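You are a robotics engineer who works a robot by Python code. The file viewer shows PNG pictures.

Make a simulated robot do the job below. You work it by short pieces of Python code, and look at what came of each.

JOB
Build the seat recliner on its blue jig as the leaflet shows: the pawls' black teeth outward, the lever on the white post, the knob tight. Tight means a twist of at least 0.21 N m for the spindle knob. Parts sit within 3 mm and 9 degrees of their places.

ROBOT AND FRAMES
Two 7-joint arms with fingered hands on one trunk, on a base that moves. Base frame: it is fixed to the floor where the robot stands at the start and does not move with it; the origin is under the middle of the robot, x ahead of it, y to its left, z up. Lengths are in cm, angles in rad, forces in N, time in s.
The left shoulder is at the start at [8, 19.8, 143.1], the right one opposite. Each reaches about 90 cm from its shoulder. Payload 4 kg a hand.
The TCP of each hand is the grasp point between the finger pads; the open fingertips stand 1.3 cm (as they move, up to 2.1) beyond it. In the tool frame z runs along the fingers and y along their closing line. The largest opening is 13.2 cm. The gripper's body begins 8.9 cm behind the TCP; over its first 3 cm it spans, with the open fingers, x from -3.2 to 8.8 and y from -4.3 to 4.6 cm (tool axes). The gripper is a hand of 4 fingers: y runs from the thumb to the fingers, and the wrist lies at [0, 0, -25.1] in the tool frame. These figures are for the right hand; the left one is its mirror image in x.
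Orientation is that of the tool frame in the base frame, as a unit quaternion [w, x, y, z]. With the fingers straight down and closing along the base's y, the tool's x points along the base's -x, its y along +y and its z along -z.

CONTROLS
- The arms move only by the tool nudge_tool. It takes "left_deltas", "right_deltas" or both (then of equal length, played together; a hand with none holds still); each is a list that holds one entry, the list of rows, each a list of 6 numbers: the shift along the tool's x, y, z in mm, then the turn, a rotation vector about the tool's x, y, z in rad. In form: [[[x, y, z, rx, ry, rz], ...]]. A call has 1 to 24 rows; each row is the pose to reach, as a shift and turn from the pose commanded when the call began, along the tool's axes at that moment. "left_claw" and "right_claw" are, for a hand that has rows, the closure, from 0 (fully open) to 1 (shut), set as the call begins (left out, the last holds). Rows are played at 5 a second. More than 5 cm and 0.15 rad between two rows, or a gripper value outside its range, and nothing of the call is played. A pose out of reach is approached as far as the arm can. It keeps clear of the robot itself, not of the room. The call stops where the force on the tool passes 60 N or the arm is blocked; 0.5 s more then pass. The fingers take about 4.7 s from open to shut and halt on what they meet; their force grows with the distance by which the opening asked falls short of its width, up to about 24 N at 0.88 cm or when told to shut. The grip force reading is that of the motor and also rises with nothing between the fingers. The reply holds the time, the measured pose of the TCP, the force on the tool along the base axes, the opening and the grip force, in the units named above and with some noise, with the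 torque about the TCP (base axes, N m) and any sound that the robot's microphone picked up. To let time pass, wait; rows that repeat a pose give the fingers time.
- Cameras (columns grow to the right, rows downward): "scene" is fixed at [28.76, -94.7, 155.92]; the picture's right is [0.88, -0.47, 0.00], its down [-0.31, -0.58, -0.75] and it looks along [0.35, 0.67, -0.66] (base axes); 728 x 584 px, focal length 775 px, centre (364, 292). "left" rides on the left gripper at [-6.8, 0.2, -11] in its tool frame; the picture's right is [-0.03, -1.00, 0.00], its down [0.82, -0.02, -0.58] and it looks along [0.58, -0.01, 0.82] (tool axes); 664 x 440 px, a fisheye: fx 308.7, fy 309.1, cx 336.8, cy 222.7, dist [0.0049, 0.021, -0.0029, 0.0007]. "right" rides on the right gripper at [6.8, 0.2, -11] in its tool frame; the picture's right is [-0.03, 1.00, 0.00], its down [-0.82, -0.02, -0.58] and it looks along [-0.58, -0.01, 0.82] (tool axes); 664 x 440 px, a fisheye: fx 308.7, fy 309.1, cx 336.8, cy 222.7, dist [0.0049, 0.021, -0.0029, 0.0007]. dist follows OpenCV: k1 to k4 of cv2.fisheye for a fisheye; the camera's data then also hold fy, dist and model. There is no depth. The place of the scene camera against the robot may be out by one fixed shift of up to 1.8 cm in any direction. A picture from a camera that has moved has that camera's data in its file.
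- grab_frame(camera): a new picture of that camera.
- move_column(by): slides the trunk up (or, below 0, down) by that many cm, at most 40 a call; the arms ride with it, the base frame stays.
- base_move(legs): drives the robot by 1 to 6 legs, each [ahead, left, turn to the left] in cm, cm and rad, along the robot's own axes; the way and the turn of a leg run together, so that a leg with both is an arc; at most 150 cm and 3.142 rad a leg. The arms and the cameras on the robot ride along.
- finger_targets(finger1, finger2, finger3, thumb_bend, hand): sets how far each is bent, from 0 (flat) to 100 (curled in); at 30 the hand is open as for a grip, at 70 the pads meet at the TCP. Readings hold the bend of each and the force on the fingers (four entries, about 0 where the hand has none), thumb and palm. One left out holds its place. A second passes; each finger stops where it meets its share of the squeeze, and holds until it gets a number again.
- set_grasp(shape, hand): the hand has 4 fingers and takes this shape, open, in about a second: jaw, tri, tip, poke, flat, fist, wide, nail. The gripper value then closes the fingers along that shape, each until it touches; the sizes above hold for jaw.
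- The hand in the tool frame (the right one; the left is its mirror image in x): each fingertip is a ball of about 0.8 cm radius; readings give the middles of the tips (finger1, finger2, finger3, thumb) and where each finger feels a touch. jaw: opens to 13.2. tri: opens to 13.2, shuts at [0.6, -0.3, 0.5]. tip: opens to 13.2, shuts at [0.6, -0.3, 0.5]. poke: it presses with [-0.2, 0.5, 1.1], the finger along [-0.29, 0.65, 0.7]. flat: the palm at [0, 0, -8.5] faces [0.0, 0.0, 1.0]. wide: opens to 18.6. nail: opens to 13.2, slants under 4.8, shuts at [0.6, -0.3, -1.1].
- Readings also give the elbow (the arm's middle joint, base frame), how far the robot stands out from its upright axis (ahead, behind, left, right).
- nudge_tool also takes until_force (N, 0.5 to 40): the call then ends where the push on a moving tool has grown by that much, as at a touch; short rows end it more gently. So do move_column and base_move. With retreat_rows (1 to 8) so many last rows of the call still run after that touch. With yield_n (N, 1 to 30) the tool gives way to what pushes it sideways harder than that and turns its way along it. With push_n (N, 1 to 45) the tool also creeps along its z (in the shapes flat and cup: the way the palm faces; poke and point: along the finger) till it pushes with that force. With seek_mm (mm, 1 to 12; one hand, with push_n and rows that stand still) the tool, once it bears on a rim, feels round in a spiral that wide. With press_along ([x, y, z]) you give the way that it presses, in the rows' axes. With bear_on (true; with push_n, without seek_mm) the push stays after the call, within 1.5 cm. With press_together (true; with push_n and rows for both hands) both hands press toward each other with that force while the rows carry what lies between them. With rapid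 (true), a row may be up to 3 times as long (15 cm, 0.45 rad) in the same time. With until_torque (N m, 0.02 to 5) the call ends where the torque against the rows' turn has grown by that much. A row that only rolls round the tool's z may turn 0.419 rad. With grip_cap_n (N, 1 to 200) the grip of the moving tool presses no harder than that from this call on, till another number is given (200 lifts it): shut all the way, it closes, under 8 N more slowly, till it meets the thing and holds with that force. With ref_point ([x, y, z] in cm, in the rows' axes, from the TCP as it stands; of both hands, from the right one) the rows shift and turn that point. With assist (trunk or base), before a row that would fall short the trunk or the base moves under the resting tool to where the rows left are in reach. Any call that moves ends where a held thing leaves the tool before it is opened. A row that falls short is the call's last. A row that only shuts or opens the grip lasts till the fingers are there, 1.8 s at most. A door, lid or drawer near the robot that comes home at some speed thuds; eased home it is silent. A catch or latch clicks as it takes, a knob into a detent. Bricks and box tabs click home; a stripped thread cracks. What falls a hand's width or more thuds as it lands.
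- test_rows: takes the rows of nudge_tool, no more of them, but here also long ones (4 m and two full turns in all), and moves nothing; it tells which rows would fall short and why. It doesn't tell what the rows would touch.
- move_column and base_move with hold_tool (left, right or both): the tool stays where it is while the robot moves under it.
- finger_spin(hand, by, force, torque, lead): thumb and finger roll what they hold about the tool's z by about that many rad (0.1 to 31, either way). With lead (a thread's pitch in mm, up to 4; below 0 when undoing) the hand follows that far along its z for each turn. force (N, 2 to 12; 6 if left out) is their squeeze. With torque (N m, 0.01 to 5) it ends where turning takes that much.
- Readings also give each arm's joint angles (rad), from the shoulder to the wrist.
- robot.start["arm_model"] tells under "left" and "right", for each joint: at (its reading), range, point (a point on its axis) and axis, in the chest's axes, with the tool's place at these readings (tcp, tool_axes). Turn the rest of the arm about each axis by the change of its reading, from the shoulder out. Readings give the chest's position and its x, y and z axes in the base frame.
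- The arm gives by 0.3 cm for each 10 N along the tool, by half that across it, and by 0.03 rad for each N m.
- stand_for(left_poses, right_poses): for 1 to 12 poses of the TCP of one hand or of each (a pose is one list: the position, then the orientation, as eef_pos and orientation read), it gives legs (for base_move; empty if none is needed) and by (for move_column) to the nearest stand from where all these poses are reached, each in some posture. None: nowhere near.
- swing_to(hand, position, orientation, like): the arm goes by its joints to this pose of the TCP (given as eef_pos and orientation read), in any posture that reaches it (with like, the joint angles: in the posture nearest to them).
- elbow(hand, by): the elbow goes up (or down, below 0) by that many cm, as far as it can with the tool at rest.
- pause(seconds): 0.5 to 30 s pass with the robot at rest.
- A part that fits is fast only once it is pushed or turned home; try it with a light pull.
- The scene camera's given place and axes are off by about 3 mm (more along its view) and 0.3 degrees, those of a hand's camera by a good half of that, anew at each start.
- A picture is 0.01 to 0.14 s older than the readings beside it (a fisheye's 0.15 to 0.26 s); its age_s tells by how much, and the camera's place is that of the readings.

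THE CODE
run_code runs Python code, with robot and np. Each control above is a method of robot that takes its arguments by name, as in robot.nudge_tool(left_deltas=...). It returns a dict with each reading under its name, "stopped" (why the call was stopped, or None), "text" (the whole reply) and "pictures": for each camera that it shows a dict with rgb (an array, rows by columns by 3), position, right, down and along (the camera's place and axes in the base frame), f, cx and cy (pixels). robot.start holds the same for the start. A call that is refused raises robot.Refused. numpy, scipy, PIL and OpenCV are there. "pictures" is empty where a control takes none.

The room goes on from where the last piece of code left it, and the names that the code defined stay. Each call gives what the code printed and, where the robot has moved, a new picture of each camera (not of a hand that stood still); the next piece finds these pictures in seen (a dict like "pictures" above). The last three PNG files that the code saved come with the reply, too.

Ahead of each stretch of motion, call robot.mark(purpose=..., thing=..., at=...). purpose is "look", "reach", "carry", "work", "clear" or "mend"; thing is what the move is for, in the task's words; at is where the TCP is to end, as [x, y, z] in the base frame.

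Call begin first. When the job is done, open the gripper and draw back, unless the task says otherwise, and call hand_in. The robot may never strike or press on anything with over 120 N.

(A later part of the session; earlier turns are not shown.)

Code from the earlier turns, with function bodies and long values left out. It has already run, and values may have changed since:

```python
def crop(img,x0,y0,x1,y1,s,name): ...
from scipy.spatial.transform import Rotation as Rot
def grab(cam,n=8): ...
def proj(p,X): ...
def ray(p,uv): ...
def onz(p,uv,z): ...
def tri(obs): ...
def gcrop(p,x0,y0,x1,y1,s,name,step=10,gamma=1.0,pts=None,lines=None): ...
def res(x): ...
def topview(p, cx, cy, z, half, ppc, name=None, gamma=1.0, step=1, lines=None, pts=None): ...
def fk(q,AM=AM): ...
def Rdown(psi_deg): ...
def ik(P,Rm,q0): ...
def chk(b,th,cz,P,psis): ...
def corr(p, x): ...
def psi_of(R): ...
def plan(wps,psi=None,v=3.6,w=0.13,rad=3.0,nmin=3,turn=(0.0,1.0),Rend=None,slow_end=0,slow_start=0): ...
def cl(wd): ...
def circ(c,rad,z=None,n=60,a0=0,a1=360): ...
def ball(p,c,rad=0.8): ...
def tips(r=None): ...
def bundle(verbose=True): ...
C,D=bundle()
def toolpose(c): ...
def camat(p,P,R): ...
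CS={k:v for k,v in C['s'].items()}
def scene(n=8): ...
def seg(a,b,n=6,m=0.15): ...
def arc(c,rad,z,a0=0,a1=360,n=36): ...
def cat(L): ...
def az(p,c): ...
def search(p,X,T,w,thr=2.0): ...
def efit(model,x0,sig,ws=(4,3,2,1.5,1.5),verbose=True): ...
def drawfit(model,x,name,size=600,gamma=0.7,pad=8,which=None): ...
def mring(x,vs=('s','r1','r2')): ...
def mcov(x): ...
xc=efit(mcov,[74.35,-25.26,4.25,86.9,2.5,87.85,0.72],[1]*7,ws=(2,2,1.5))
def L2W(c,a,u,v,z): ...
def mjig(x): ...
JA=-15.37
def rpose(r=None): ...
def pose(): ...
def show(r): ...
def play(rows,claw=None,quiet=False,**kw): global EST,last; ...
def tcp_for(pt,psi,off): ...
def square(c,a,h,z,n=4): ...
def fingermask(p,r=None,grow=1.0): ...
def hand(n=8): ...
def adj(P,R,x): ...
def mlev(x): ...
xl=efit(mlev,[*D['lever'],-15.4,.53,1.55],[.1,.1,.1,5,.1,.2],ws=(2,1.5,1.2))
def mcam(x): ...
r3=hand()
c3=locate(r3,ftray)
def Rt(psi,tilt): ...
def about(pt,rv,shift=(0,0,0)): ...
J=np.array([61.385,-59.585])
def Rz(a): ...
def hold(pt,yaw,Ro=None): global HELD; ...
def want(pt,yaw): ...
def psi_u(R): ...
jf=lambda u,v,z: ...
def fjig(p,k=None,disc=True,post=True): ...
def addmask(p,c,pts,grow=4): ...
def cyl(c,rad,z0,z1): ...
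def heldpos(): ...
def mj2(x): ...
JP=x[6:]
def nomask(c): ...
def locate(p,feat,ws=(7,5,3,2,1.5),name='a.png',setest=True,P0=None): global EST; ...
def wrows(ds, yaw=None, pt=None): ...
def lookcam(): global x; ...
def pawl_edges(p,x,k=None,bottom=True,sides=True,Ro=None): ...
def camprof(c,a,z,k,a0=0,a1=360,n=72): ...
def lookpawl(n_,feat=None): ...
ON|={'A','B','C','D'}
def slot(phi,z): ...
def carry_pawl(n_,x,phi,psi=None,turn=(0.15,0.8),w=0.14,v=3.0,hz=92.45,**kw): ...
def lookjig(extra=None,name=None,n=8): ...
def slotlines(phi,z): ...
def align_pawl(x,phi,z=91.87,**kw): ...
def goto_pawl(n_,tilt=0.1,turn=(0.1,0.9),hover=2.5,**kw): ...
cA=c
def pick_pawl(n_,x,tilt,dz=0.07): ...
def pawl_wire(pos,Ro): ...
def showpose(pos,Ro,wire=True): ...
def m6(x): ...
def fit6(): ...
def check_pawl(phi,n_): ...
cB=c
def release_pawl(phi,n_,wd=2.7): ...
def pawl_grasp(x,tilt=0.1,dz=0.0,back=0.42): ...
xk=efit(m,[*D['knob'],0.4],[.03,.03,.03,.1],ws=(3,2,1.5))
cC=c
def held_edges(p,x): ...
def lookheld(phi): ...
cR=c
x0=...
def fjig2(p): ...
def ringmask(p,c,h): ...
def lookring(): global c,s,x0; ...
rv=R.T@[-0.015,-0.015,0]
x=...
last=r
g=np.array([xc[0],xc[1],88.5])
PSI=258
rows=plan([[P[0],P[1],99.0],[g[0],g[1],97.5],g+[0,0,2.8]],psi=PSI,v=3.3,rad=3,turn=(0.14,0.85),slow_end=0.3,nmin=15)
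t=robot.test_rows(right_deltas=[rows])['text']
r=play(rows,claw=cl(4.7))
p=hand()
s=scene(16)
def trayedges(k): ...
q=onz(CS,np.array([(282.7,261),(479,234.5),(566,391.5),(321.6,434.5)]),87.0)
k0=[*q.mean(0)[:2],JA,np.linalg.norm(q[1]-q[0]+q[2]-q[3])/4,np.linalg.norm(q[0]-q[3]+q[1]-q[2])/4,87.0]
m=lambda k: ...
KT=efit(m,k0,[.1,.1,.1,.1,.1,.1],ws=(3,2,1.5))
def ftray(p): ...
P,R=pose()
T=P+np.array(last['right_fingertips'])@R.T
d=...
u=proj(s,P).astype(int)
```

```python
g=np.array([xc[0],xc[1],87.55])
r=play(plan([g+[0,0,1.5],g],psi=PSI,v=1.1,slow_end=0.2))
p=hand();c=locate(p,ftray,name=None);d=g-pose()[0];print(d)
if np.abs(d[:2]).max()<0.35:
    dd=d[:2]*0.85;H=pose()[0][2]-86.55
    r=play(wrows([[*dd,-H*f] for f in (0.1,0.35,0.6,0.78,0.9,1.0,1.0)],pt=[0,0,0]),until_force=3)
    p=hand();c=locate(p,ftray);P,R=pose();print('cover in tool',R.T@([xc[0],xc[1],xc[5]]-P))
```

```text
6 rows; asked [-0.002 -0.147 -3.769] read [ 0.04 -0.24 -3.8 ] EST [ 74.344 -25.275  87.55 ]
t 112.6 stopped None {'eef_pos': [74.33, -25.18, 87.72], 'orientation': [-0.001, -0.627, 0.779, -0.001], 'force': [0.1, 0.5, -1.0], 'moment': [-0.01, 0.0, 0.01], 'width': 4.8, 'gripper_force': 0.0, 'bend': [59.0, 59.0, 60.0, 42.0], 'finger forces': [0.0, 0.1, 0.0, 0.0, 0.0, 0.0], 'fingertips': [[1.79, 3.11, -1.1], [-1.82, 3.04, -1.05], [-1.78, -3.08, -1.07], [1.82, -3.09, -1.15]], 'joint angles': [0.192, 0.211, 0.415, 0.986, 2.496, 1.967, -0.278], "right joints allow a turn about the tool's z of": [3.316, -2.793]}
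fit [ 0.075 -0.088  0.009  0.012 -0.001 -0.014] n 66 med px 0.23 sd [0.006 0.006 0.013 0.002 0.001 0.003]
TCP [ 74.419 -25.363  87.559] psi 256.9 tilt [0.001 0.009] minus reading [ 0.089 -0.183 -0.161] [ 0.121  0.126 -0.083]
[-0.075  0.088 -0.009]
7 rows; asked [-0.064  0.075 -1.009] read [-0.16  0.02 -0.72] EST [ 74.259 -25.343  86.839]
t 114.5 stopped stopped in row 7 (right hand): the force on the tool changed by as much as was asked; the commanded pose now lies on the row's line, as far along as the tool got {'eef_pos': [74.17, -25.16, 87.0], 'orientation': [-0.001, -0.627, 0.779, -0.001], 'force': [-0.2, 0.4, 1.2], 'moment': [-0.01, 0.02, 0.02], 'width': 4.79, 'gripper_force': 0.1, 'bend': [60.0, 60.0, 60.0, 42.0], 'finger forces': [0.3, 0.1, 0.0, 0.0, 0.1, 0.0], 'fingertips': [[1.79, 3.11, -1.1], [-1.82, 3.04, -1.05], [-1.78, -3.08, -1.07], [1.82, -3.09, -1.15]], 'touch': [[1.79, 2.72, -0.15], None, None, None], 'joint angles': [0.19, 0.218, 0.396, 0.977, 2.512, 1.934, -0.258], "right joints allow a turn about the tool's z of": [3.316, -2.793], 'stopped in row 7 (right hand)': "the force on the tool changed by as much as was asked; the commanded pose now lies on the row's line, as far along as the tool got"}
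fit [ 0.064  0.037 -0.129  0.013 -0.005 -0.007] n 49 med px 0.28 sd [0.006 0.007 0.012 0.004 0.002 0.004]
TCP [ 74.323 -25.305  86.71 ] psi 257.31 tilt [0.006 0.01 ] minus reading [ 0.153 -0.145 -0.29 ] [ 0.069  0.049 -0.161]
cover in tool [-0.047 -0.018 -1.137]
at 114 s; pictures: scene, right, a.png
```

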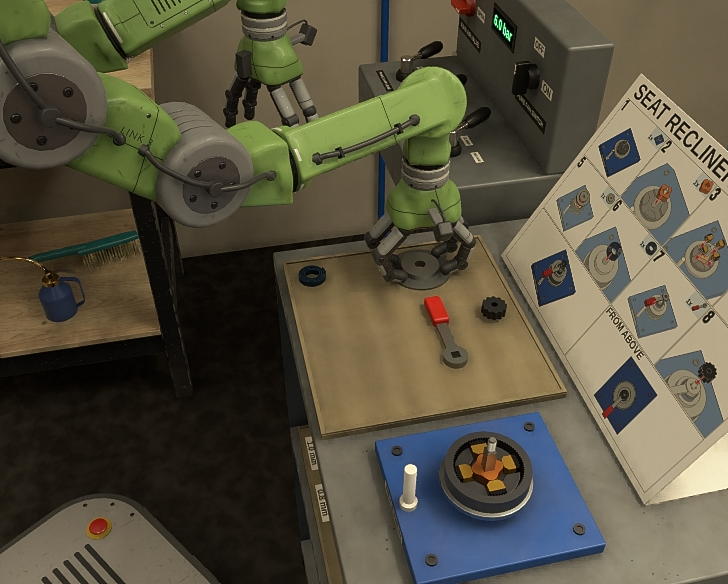

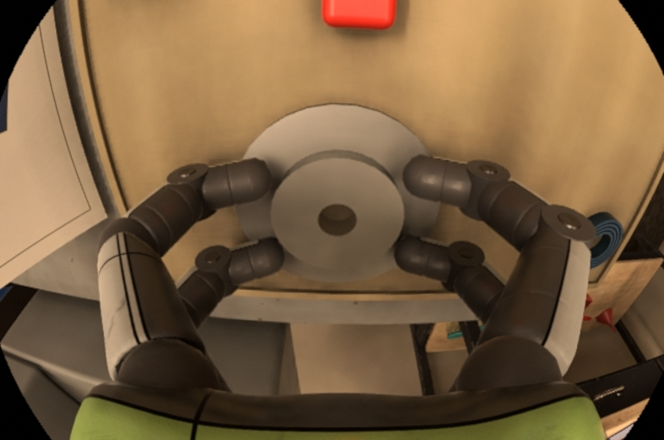

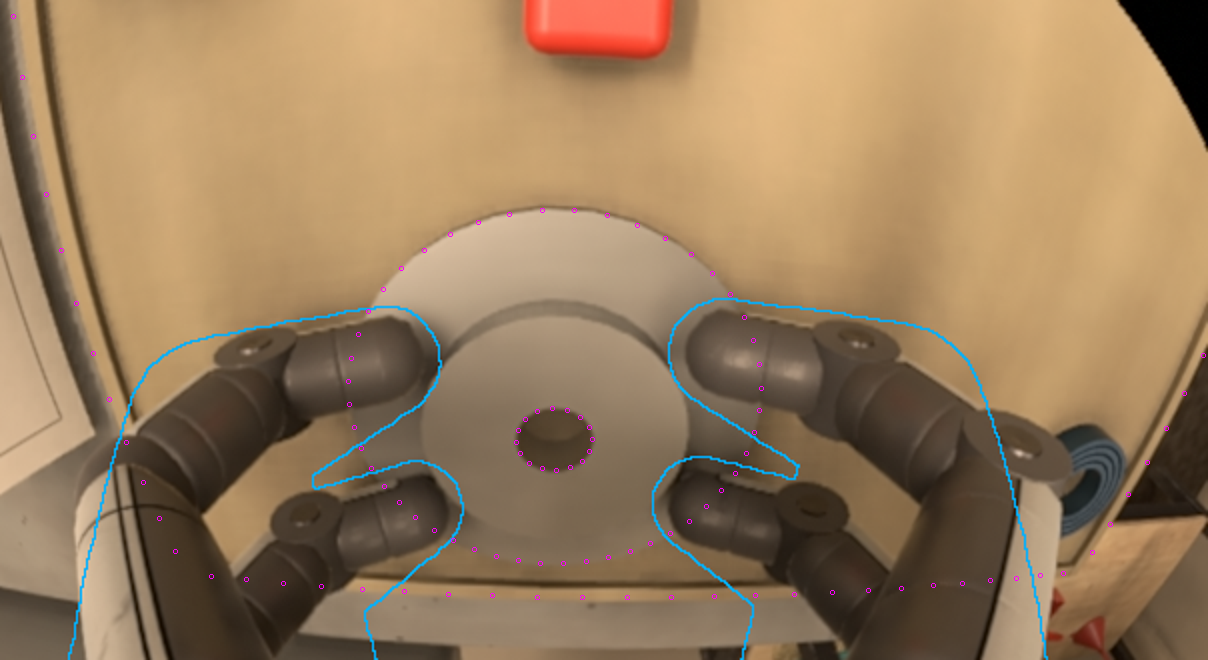

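```python
E0=pose()
r=play([[0]*6]*2,claw=1,grip_cap_n=8,push_n=4)
EST=E0;p=hand();s=scene();ON.discard('cover');c=camat(p,*E0)
def mc(x):
    Ro=Rot.from_rotvec([x[3],x[4],0]).as_matrix();out=[]
    for v in (c,s):
        a=az(v,x0)
        if v is s: L=[arc((0,0),4.31,-1.02,a-75,a+75,24),arc((0,0),0.74,0,n=16),arc((0,0),2.6,0,a-50,a+50,12)]
        else: L=[arc((0,0),4.31,-0.8,a+120,a+240,20),arc((0,0),4.31,-0.95,a-60,a+60,24),arc((0,0),0.75,0,n=24),arc((0,0),2.6,0,n=48)]
        X,T=cat(L);out.append((v,(X@Ro.T+x[:3],T@Ro.T)))
    return out
x0=[xc[0],xc[1],xc[5],0,0];x=efit(mc,x0,[.2,.2,.2,.02,.02],ws=(3,2,1.5));drawfit(mc,x,'a.png',700);hold(x[:3],0);print(HELD[0])
```

```text
2 rows; asked [0. 0. 0.] read [-0.07 -0.07  0.11] EST [ 74.253 -25.375  86.82 ]
t 116.0 stopped None {'left_mean force': [-0.46, -0.41, 0.1], 'eef_pos': [74.1, -25.23, 87.11], 'orientation': [0.0, -0.628, 0.778, -0.001], 'force': [-1.1, -1.1, 5.3], 'mean force': [-1.49, -0.74, 4.06], 'moment': [0.02, 0.02, 0.03], 'width': 3.58, 'gripper_force': 7.9, 'bend': [65.0, 64.0, 63.0, 47.0], 'finger forces': [7.6, 7.0, 7.3, 0.1, 6.0, 0.0], 'fingertips': [[1.84, 2.4, -1.1], [-1.83, 2.61, -1.11], [-1.78, -2.68, -1.14], [1.77, -2.66, -1.05]], 'touch': [[1.34, 1.98, -0.33], [-1.45, 2.07, -0.44], [-1.39, -2.17, -0.45], [1.44, -2.07, -0.34]], 'joint angles': [0.19, 0.222, 0.396, 0.976, 2.51, 1.937, -0.26], "right joints allow a turn about the tool's z of": [3.316, -2.793]}
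fit [ 74.365 -25.241  87.658   0.009   0.005] n 125 med px 0.39 sd [0.005 0.006 0.011 0.003 0.006]
[-0.082 -0.03  -0.948]
at 116 s; pictures: scene, right, a.png
```

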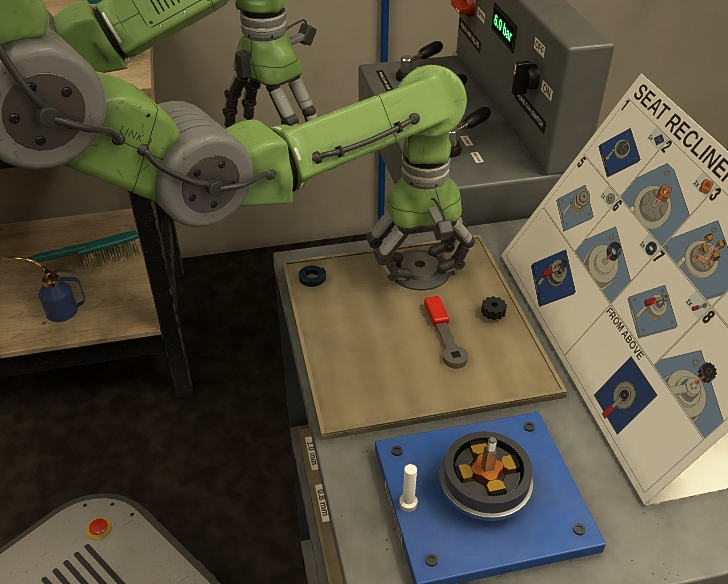

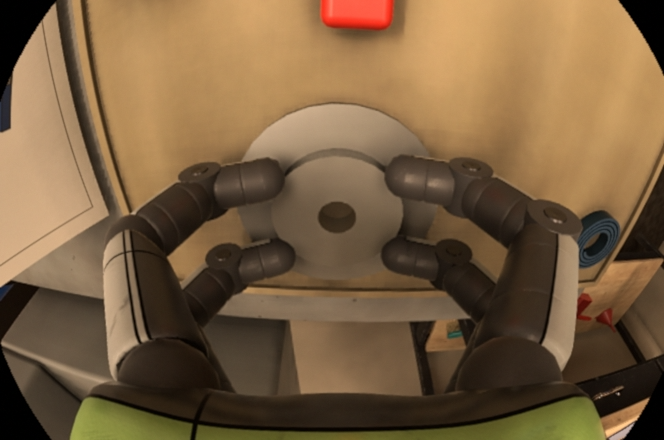

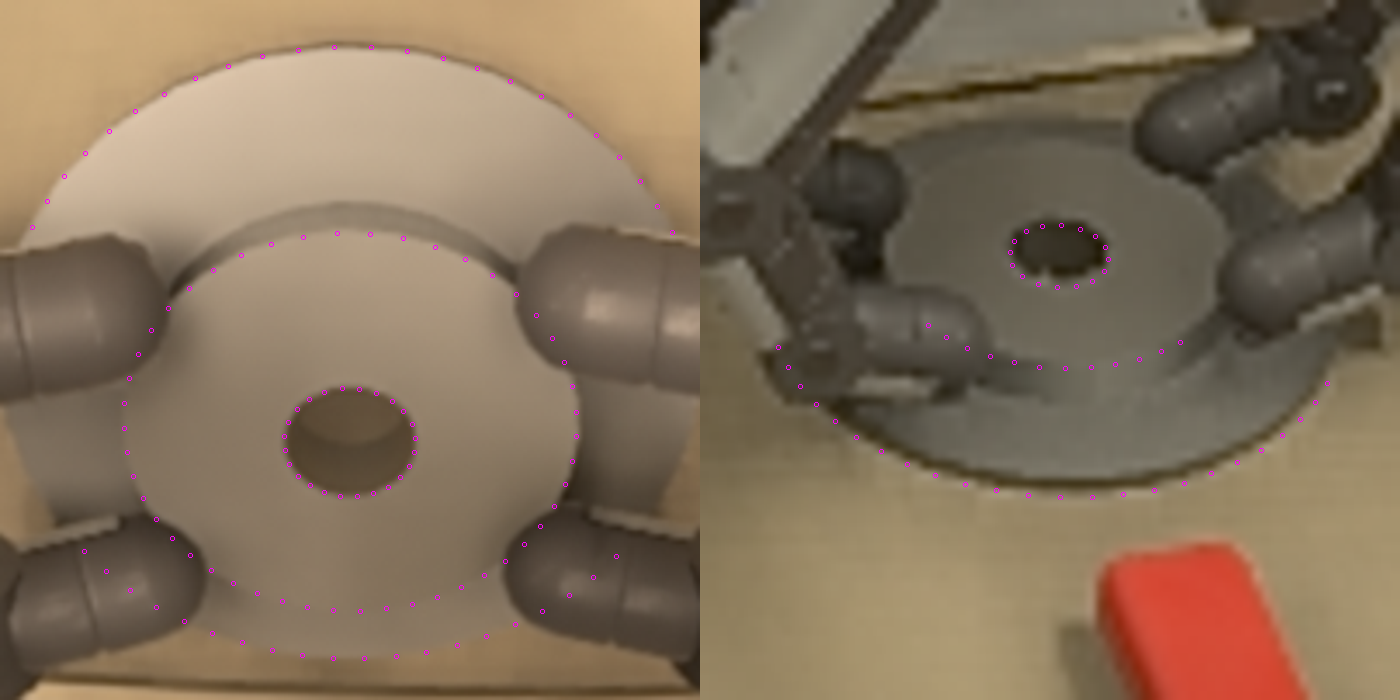

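```python
EST=(E0[0]+[-0.02,-0.03,0.19],E0[1]);hold([xc[0],xc[1],xc[5]],0)
robot.mark(purpose='carry',thing='cover',at=want([*J,92.5],0)[0].tolist())
r=play(wrows([[0,0,z] for z in(0.3,0.9,1.6,2.1,2.3)]),grip_cap_n=11)
p=hand();s=scene();c=camat(p,*pose());x0=[*heldpos(),0,0];x=efit(mc,x0,[.2,.2,.2,.02,.02],ws=(3,2,1.5));drawfit(mc,x,'a.png',700);P,R=pose();print(R.T@(x[:3]-P),HELD[0])
```

```text
5 rows; asked [-0.   0.   2.3] read [0.09 0.03 2.29] EST [ 74.303 -25.335  89.2  ]
t 117.5 stopped None {'eef_pos': [74.19, -25.2, 89.4], 'orientation': [-0.001, -0.627, 0.779, -0.001], 'force': [0.1, 0.5, -2.7], 'moment': [0.0, -0.01, 0.0], 'width': 3.5, 'gripper_force': 11.4, 'bend': [65.0, 64.0, 63.0, 48.0], 'finger forces': [8.4, 8.9, 9.4, 0.0, 8.1, 0.0], 'fingertips': [[1.84, 2.4, -1.1], [-1.81, 2.49, -1.09], [-1.78, -2.68, -1.14], [1.88, -2.53, -1.14]], 'touch': [[1.41, 2.01, -0.35], [-1.34, 2.09, -0.37], [-1.44, -2.24, -0.38], [1.41, -2.09, -0.44]], 'joint angles': [0.192, 0.188, 0.457, 1.012, 2.461, 2.03, -0.311], "right joints allow a turn about the tool's z of": [3.316, -2.793]}
fit [ 74.347 -25.271  90.091   0.018   0.   ] n 120 med px 0.36 sd [0.004 0.006 0.012 0.003 0.006]
[-0.082 -0.033 -0.891] [-0.079 -0.03  -0.946]
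at 117 s; pictures: scene, right, a.png
```

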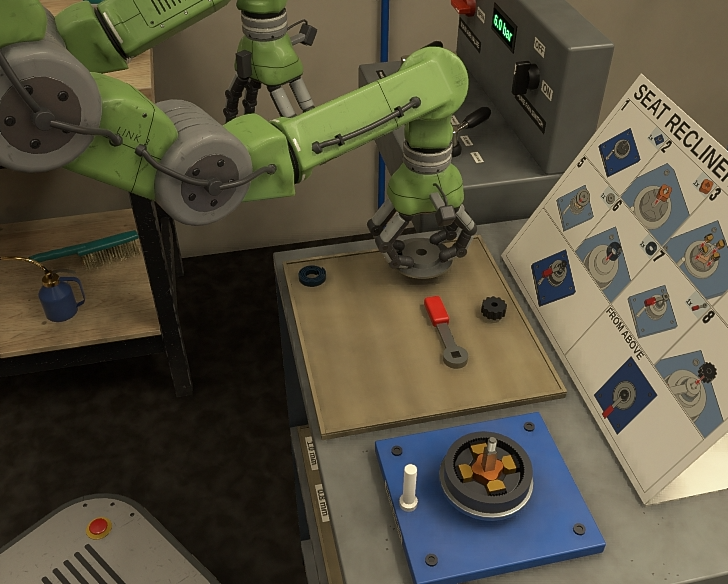

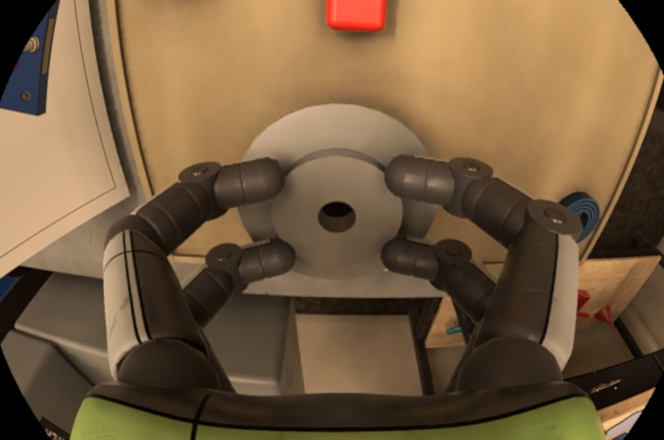

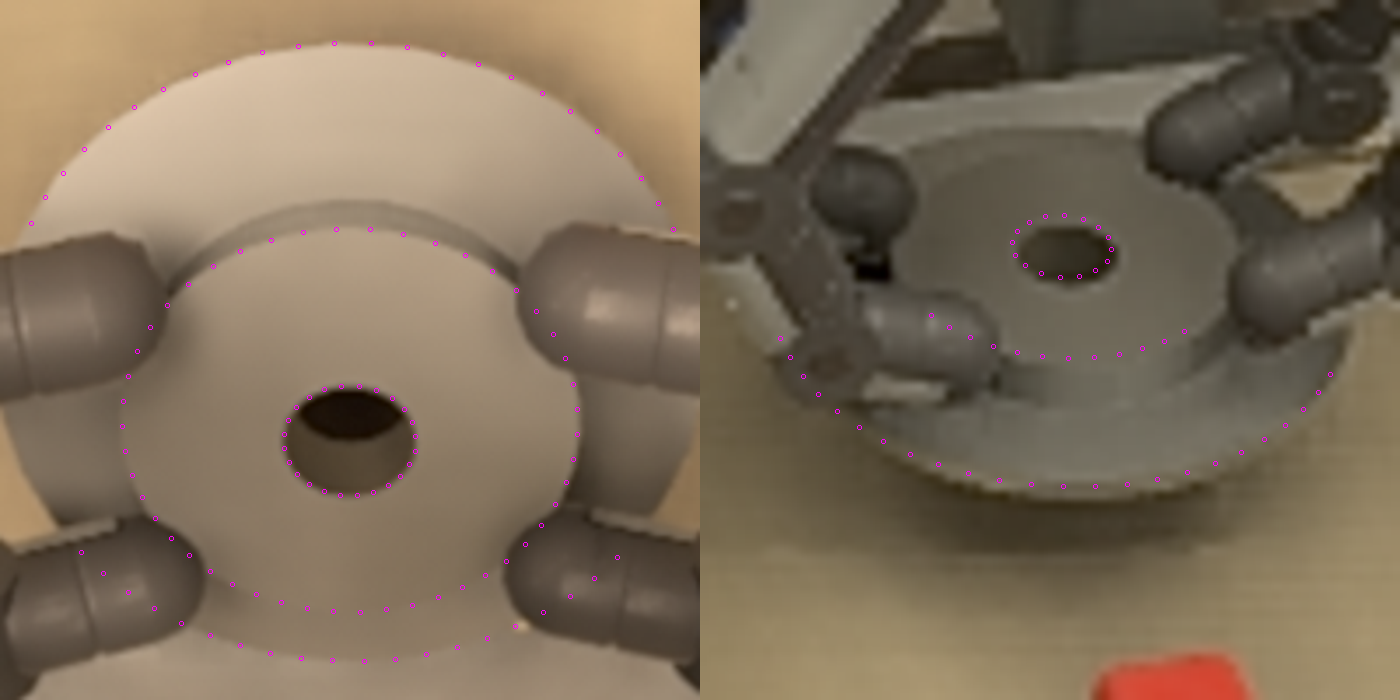

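```python
EST=(EST[0]-[0,0,0.12],EST[1]);P,R=pose();g,Rg=want([*J,97.55],-2)
rows=plan([[P[0]-2,P[1]-5,98.0],[g[0],g[1],98.0],g],psi=psi_u(Rg),Rend=Rg,v=3.2,rad=4,slow_end=0.3)
t=robot.test_rows(right_deltas=[rows])['text'];print(len(rows),t);assert t.startswith('every')
r=play(rows)
def lookcover():
    global c,s,x0
    p=hand();s=scene();fm=p['mask'].copy();c0=camat(p,*pose());h=heldpos();addmask(p,c0,cyl(h,4.35,h[2]-1.05,h[2]-.8),3);addmask(p,c0,cyl(J,4.35,89.8,91.5),0);addmask(p,c0,cyl(J,.7,91.4,95.8),2)
    c=locate(p,lambda v:cat([fjig(v),trayedges(KT)]),name='b.png');c['mask']=fm
    if h[2]<95.7: addmask(c,c,cyl(J,.7 if h[2]<94.4 else .4,h[2],95.8),1)
    x0=[*heldpos(),0,0]
    x=efit(mc,x0,[.2,.2,.1,.02,.02],ws=(3,2,1.5));drawfit(mc,x,'a.png',700);P,R=pose();print('off',x[:2]-J,'top',x[2],'in tool',R.T@(x[:3]-P));return x
x=lookcover()
```

```text
17 every row is in reach
right fingertips at the last pose, as now bent (base frame): [[58.6, -60.6, 98.3], [59.5, -57.1, 98.3], [64.4, -58.4, 98.3], [63.6, -61.9, 98.3]]
17 rows; asked [-12.961 -34.309   7.523] read [-12.56 -34.29   7.92] EST [ 61.342 -59.644  96.603]
t 121.1 stopped None {'eef_pos': [61.63, -59.49, 97.32], 'orientation': [0.001, -0.615, 0.789, -0.001], 'force': [0.4, -0.5, -2.5], 'moment': [0.02, -0.03, -0.03], 'width': 3.5, 'gripper_force': 11.3, 'bend': [65.0, 64.0, 63.0, 48.0], 'finger forces': [8.4, 9.0, 9.4, 0.0, 8.2, 0.0], 'fingertips': [[1.84, 2.4, -1.1], [-1.81, 2.49, -1.09], [-1.78, -2.68, -1.14], [1.88, -2.53, -1.14]], 'touch': [[1.36, 2.02, -0.47], [-1.32, 2.04, -0.37], [-1.39, -2.23, -0.34], [1.3, -2.12, -0.42]], 'joint angles': [1.021, -0.094, 0.887, 1.065, 2.264, 2.36, -1.311], "right joints allow a turn about the tool's z of": [4.538, -1.92]}
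fit [ 0.253 -0.088  0.361  0.004 -0.002  0.   ] n 88 med px 0.15 sd [0.019 0.018 0.015 0.002 0.002 0.001]
TCP [ 61.595 -59.732  96.964] psi 255.92 tilt [0.004 0.007] minus reading [-0.035 -0.242 -0.356] [-0.075 -0.051 -0.309]
fit [ 61.641 -59.69   97.907   0.006   0.003] n 122 med px 0.27 sd [0.004 0.006 0.011 0.002 0.004]
off [ 0.256 -0.105] top 97.90662872277676 in tool [-0.059 -0.037 -0.942]
at 121 s; pictures: scene, right, b.png, a.png
```

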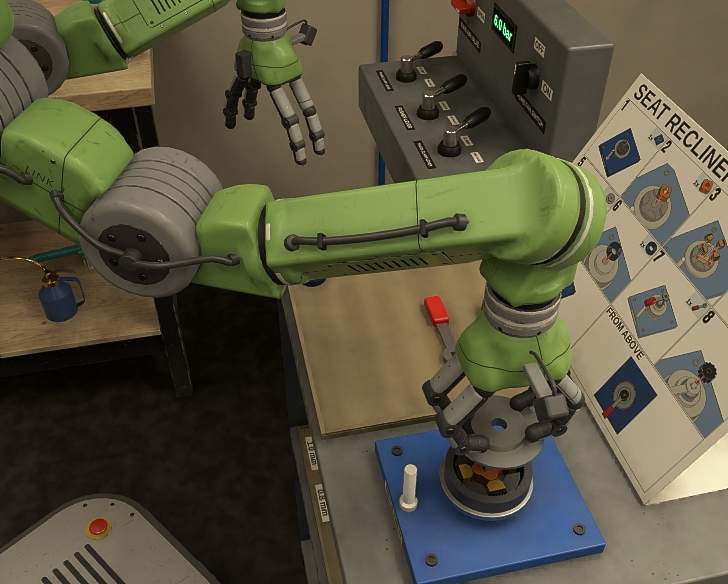

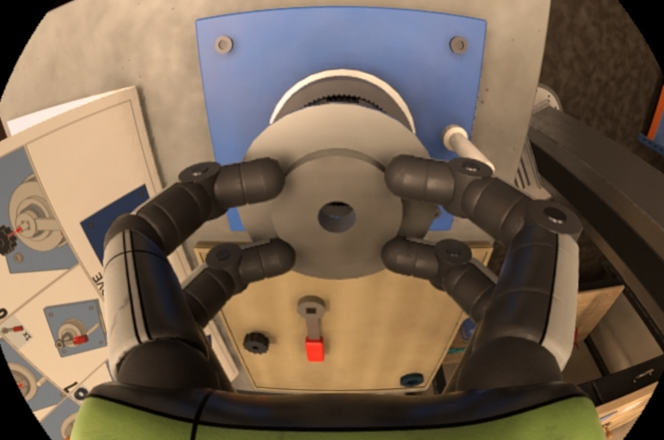

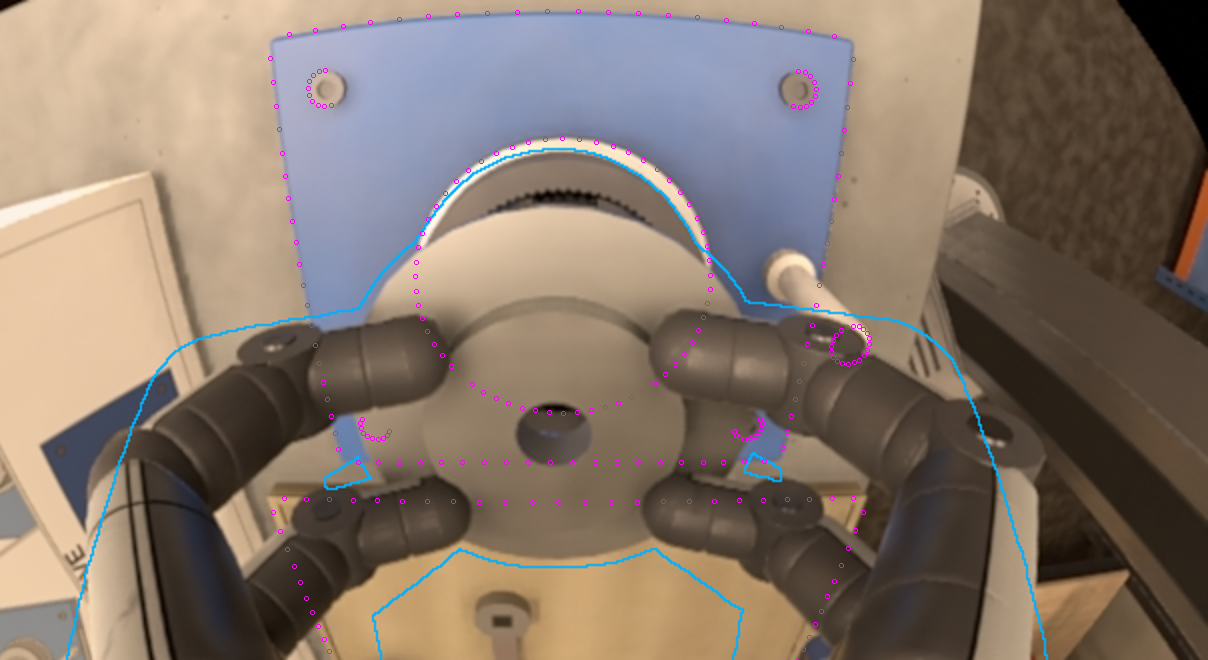

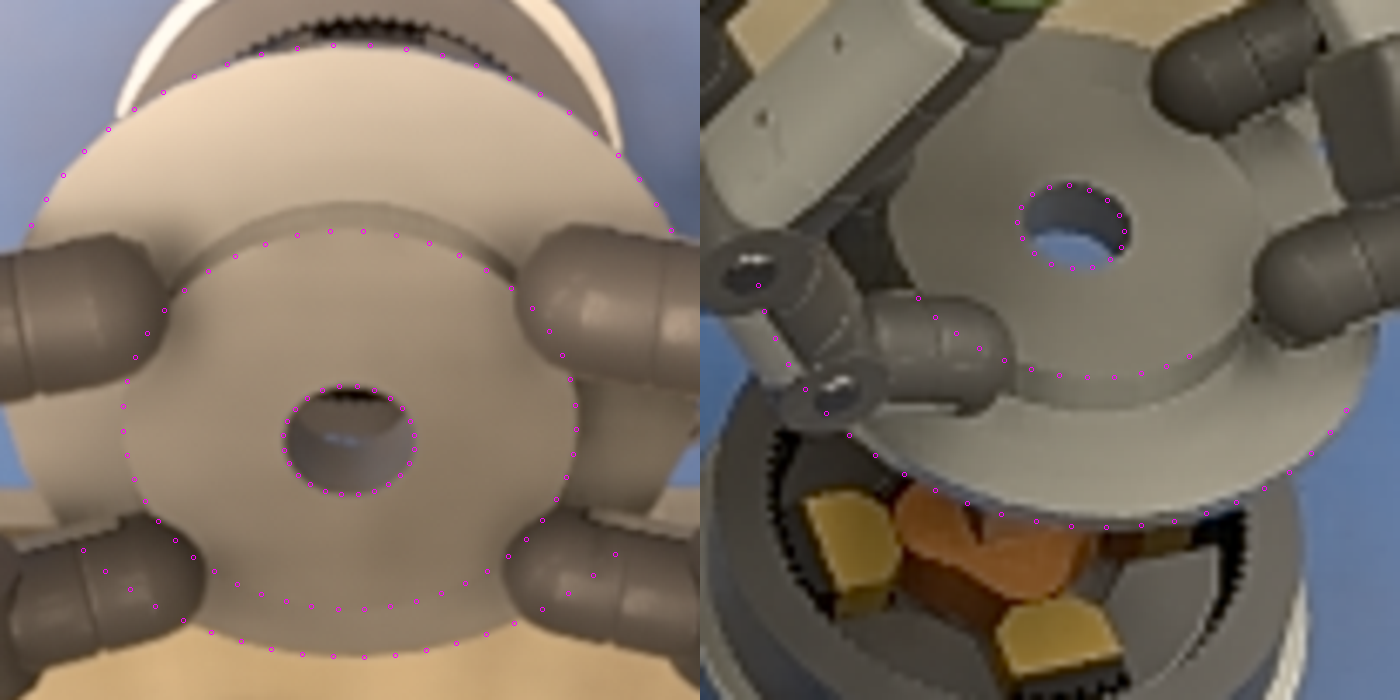

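```python
hold(x[:3],0);dd=(J-x[:2])*0.85;H=x[2]-95.72
r=play(wrows([[*dd*a,-H*f] for a,f in((.6,.05),(1,.2),(1,.42),(1,.66),(1,.88),(1,1),(1,1))]),until_force=3)
x=lookcover()
```

```text
7 rows; asked [-0.218  0.089 -2.187] read [-0.27  0.11 -2.22] EST [ 61.377 -59.643  94.777]
t 122.7 stopped None {'eef_pos': [61.36, -59.38, 95.1], 'orientation': [0.001, -0.615, 0.789, -0.001], 'force': [1.1, 0.0, -3.2], 'moment': [-0.01, 0.01, 0.01], 'width': 3.49, 'gripper_force': 11.2, 'bend': [65.0, 64.0, 63.0, 48.0], 'finger forces': [8.6, 8.8, 10.2, 0.0, 7.3, 0.0], 'fingertips': [[1.84, 2.4, -1.1], [-1.81, 2.49, -1.09], [-1.78, -2.68, -1.14], [1.88, -2.53, -1.14]], 'touch': [[1.39, 1.99, -0.33], [-1.46, 2.07, -0.41], [-1.4, -2.2, -0.34], [1.44, -2.14, -0.33]], 'joint angles': [1.023, -0.089, 0.824, 1.08, 2.316, 2.281, -1.26], "right joints allow a turn about the tool's z of": [4.363, -1.92]}
fit [-0.02   0.007  0.064  0.004 -0.003  0.001] n 88 med px 0.14 sd [0.014 0.011 0.011 0.002 0.001 0.001]
TCP [ 61.357 -59.636  94.842] psi 255.95 tilt [0.005 0.005] minus reading [-0.003 -0.256 -0.258] [ 0.028 -0.062 -0.185]
fit [ 61.404 -59.584  95.737   0.011   0.003] n 123 med px 0.23 sd [0.004 0.006 0.011 0.002 0.004]
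off [0.019 0.001] top 95.73704856273585 in tool [-0.066 -0.036 -0.895]
at 123 s; pictures: scene, right, b.png, a.png
```

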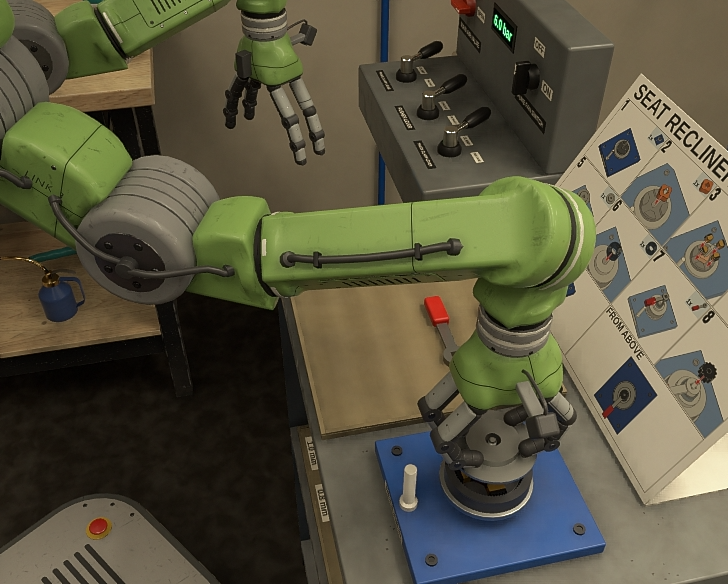

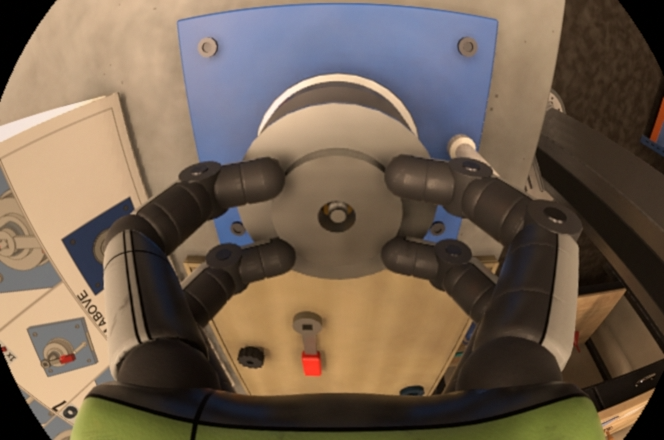

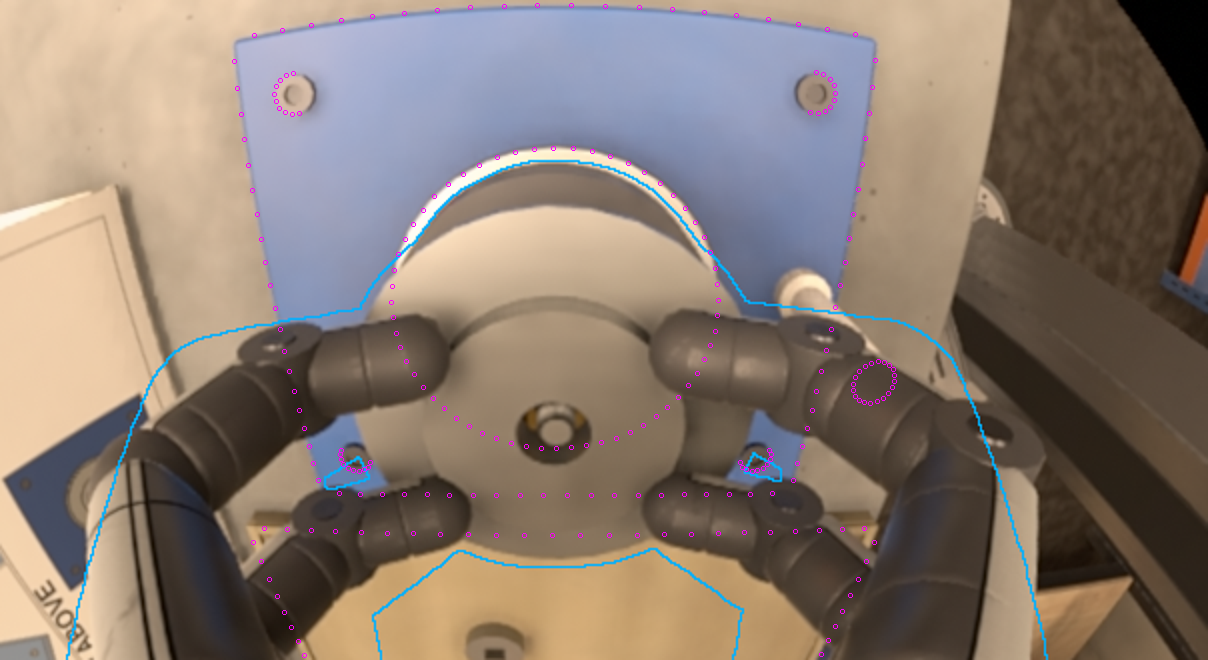

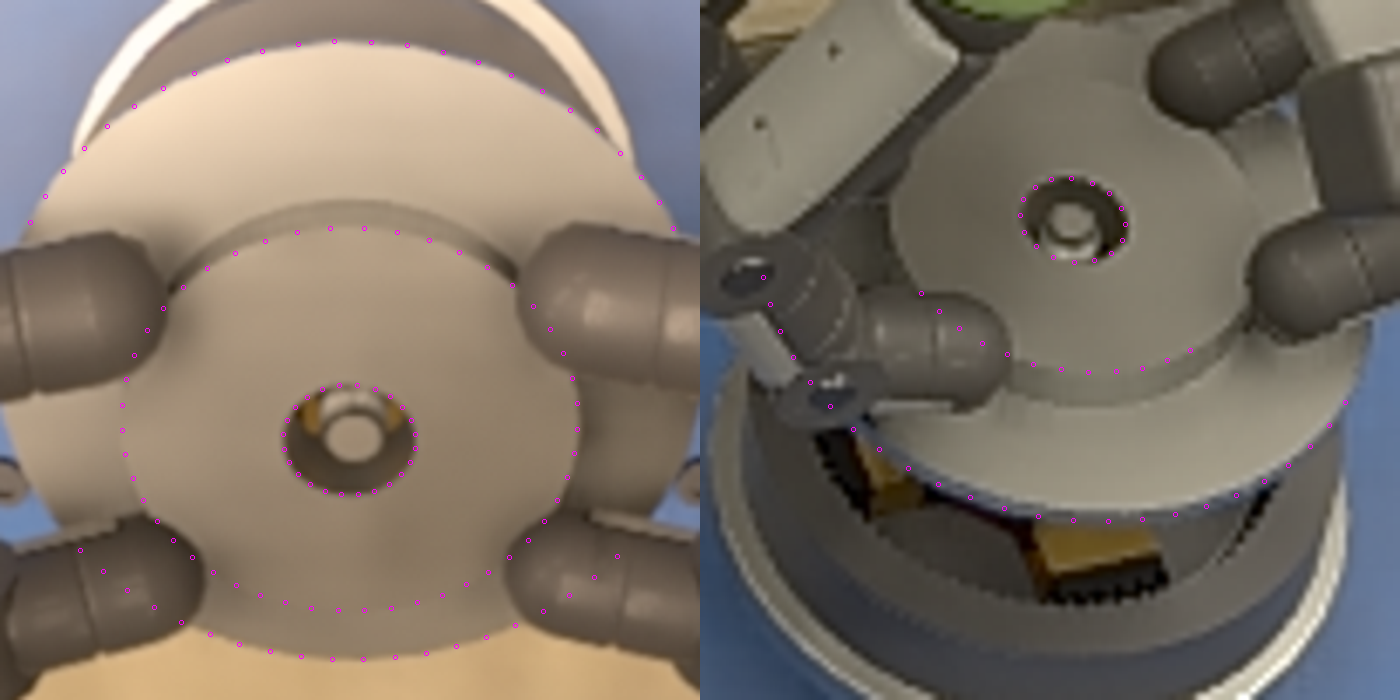

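```python
hold(x[:3],0);dd=np.array([-0.03,0.0]);H=x[2]-92.42
r=play(wrows([[*dd,-z] for z in (.15,.35,.55,.8,1.2,1.7,2.2,2.6,2.9,H-.12,H,H)]),until_force=5)
x=lookcover()
```

```text
12 rows; asked [-0.03  -0.    -3.317] read [ 0.11 -0.05 -0.44] EST [ 61.467 -59.686  94.402]
t 124.3 stopped stopped in row 5 (right hand): the force on the tool changed by as much as was asked; the commanded pose now lies on the row's line, as far along as the tool got {'eef_pos': [61.47, -59.43, 94.66], 'orientation': [0.001, -0.615, 0.789, -0.001], 'force': [-0.1, 0.3, -1.8], 'moment': [0.04, -0.02, -0.01], 'width': 3.49, 'gripper_force': 10.9, 'bend': [65.0, 64.0, 63.0, 48.0], 'finger forces': [8.8, 9.4, 10.6, 0.0, 7.6, 0.0], 'fingertips': [[1.84, 2.4, -1.1], [-1.81, 2.49, -1.09], [-1.78, -2.68, -1.14], [1.88, -2.53, -1.14]], 'touch': [[1.3, 2.07, -0.43], [-1.42, 2.11, -0.31], [-1.45, -2.17, -0.39], [1.43, -2.13, -0.39]], 'joint angles': [1.025, -0.084, 0.81, 1.08, 2.327, 2.265, -1.25], "right joints allow a turn about the tool's z of": [4.363, -1.92], 'stopped in row 5 (right hand)': "the force on the tool changed by as much as was asked; the commanded pose now lies on the row's line, as far along as the tool got"}
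fit [-0.084 -0.019 -0.042  0.003 -0.003  0.   ] n 88 med px 0.12 sd [0.012 0.011 0.011 0.002 0.001 0.001]
TCP [ 61.383 -59.705  94.359] psi 255.9 tilt [0.005 0.005] minus reading [-0.087 -0.275 -0.301] [-0.012  0.037 -0.286]
fit [ 61.429 -59.66   95.274   0.01    0.005] n 120 med px 0.26 sd [0.004 0.005 0.011 0.002 0.004]
off [ 0.044 -0.075] top 95.27440118879252 in tool [-0.06  -0.038 -0.914]
at 124 s; pictures: scene, right, b.png, a.png
```

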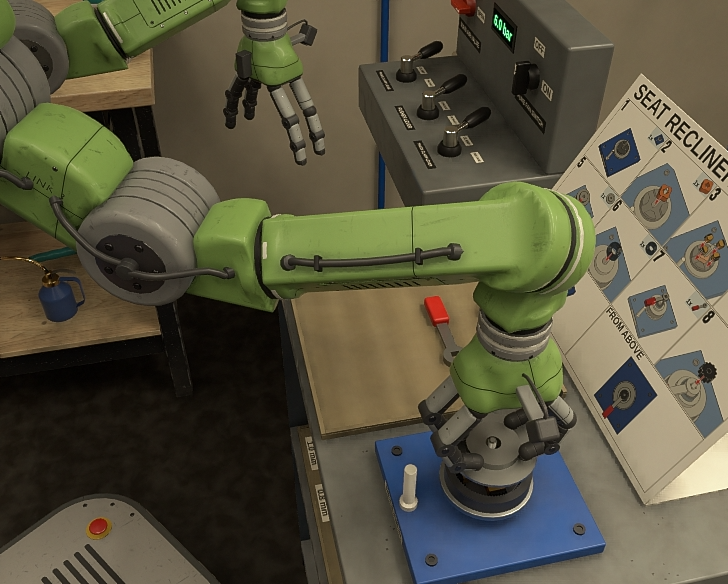

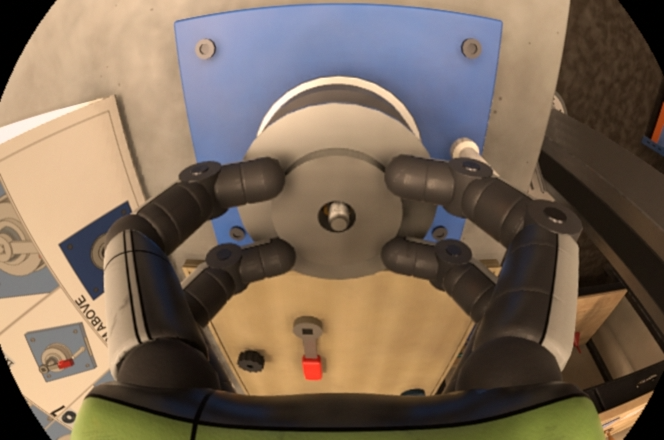

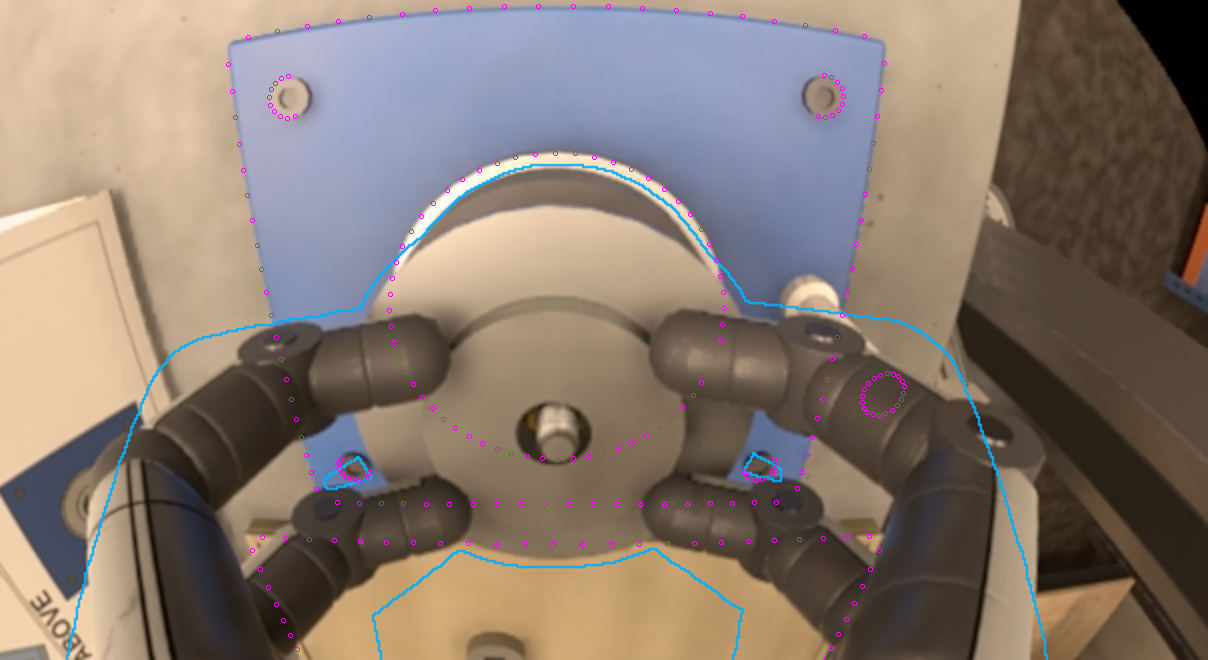

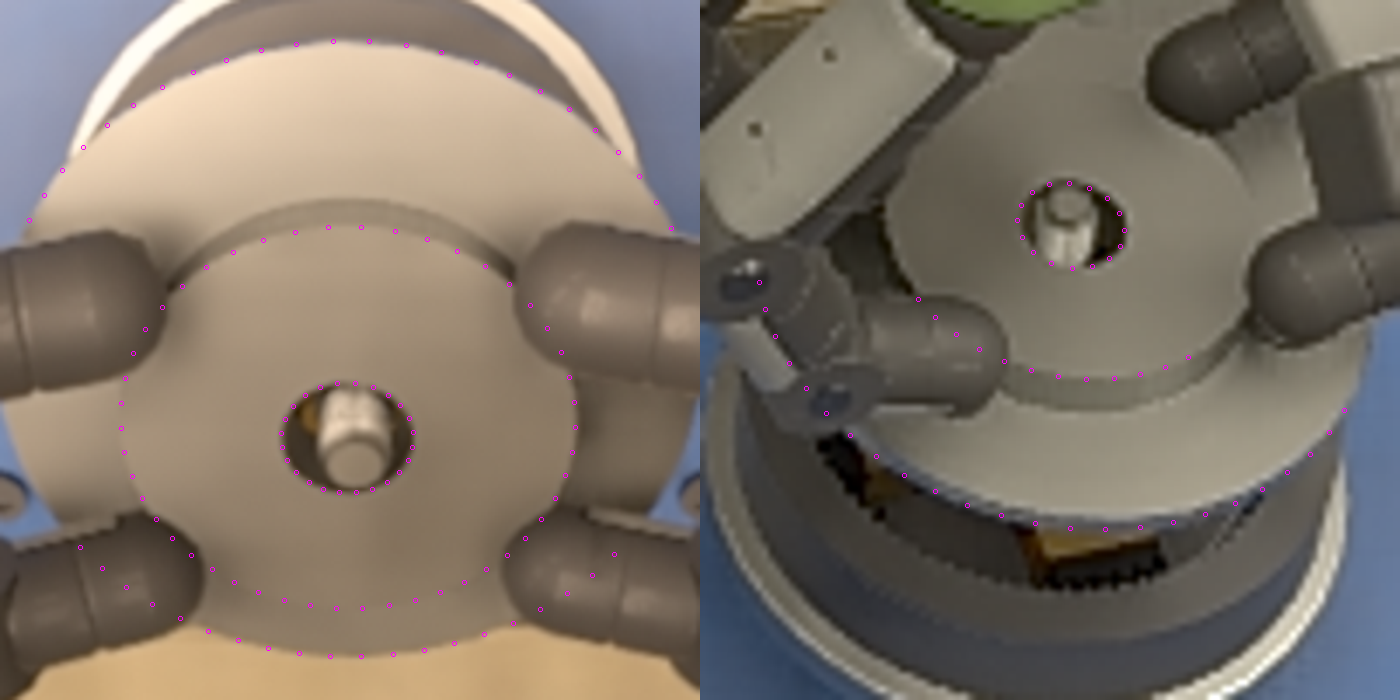

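```python
hold(x[:3],0);dd=np.array([-0.05,0.06]);H=x[2]-92.42
r=play(wrows([[*dd,-z] for z in (0,0.03,.1,.2,.35,.6,1.0,1.5,2.0,2.4,H-.15,H,H)]),until_force=5)
x=lookcover()
```

```text
13 rows; asked [-0.05   0.06  -2.854] read [-0.25 -0.03 -2.58] EST [ 61.333 -59.645  91.505]
t 127.0 stopped None {'eef_pos': [61.22, -59.46, 92.08], 'orientation': [0.002, -0.616, 0.788, -0.001], 'force': [2.8, 1.3, -0.8], 'moment': [-0.06, 0.0, -0.01], 'width': 3.49, 'gripper_force': 11.2, 'bend': [65.0, 64.0, 63.0, 48.0], 'finger forces': [9.2, 9.3, 12.2, 0.1, 8.4, 0.1], 'fingertips': [[1.84, 2.4, -1.1], [-1.81, 2.49, -1.09], [-1.78, -2.68, -1.14], [1.88, -2.53, -1.14]], 'touch': [[1.36, 2.01, -0.36], [-1.41, 2.14, -0.37], [-1.4, -2.21, -0.35], [1.41, -2.06, -0.49]], 'joint angles': [1.026, -0.063, 0.731, 1.077, 2.393, 2.162, -1.189], "right joints allow a turn about the tool's z of": [4.189, -1.92]}
fit [-0.038 -0.035  0.237  0.009 -0.001 -0.002] n 81 med px 0.16 sd [0.009 0.005 0.007 0.001 0.001 0.001]
TCP [ 61.295 -59.68   91.742] psi 255.9 tilt [0.006 0.008] minus reading [ 0.075 -0.22  -0.338] [-0.082 -0.099 -0.26 ]
fit [ 61.337 -59.634  92.64    0.013   0.004] n 90 med px 0.24 sd [0.006 0.006 0.014 0.004 0.005]
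off [-0.048 -0.049] top 92.6402455014481 in tool [-0.063 -0.033 -0.898]
at 127 s; pictures: scene, right, b.png, a.png
```

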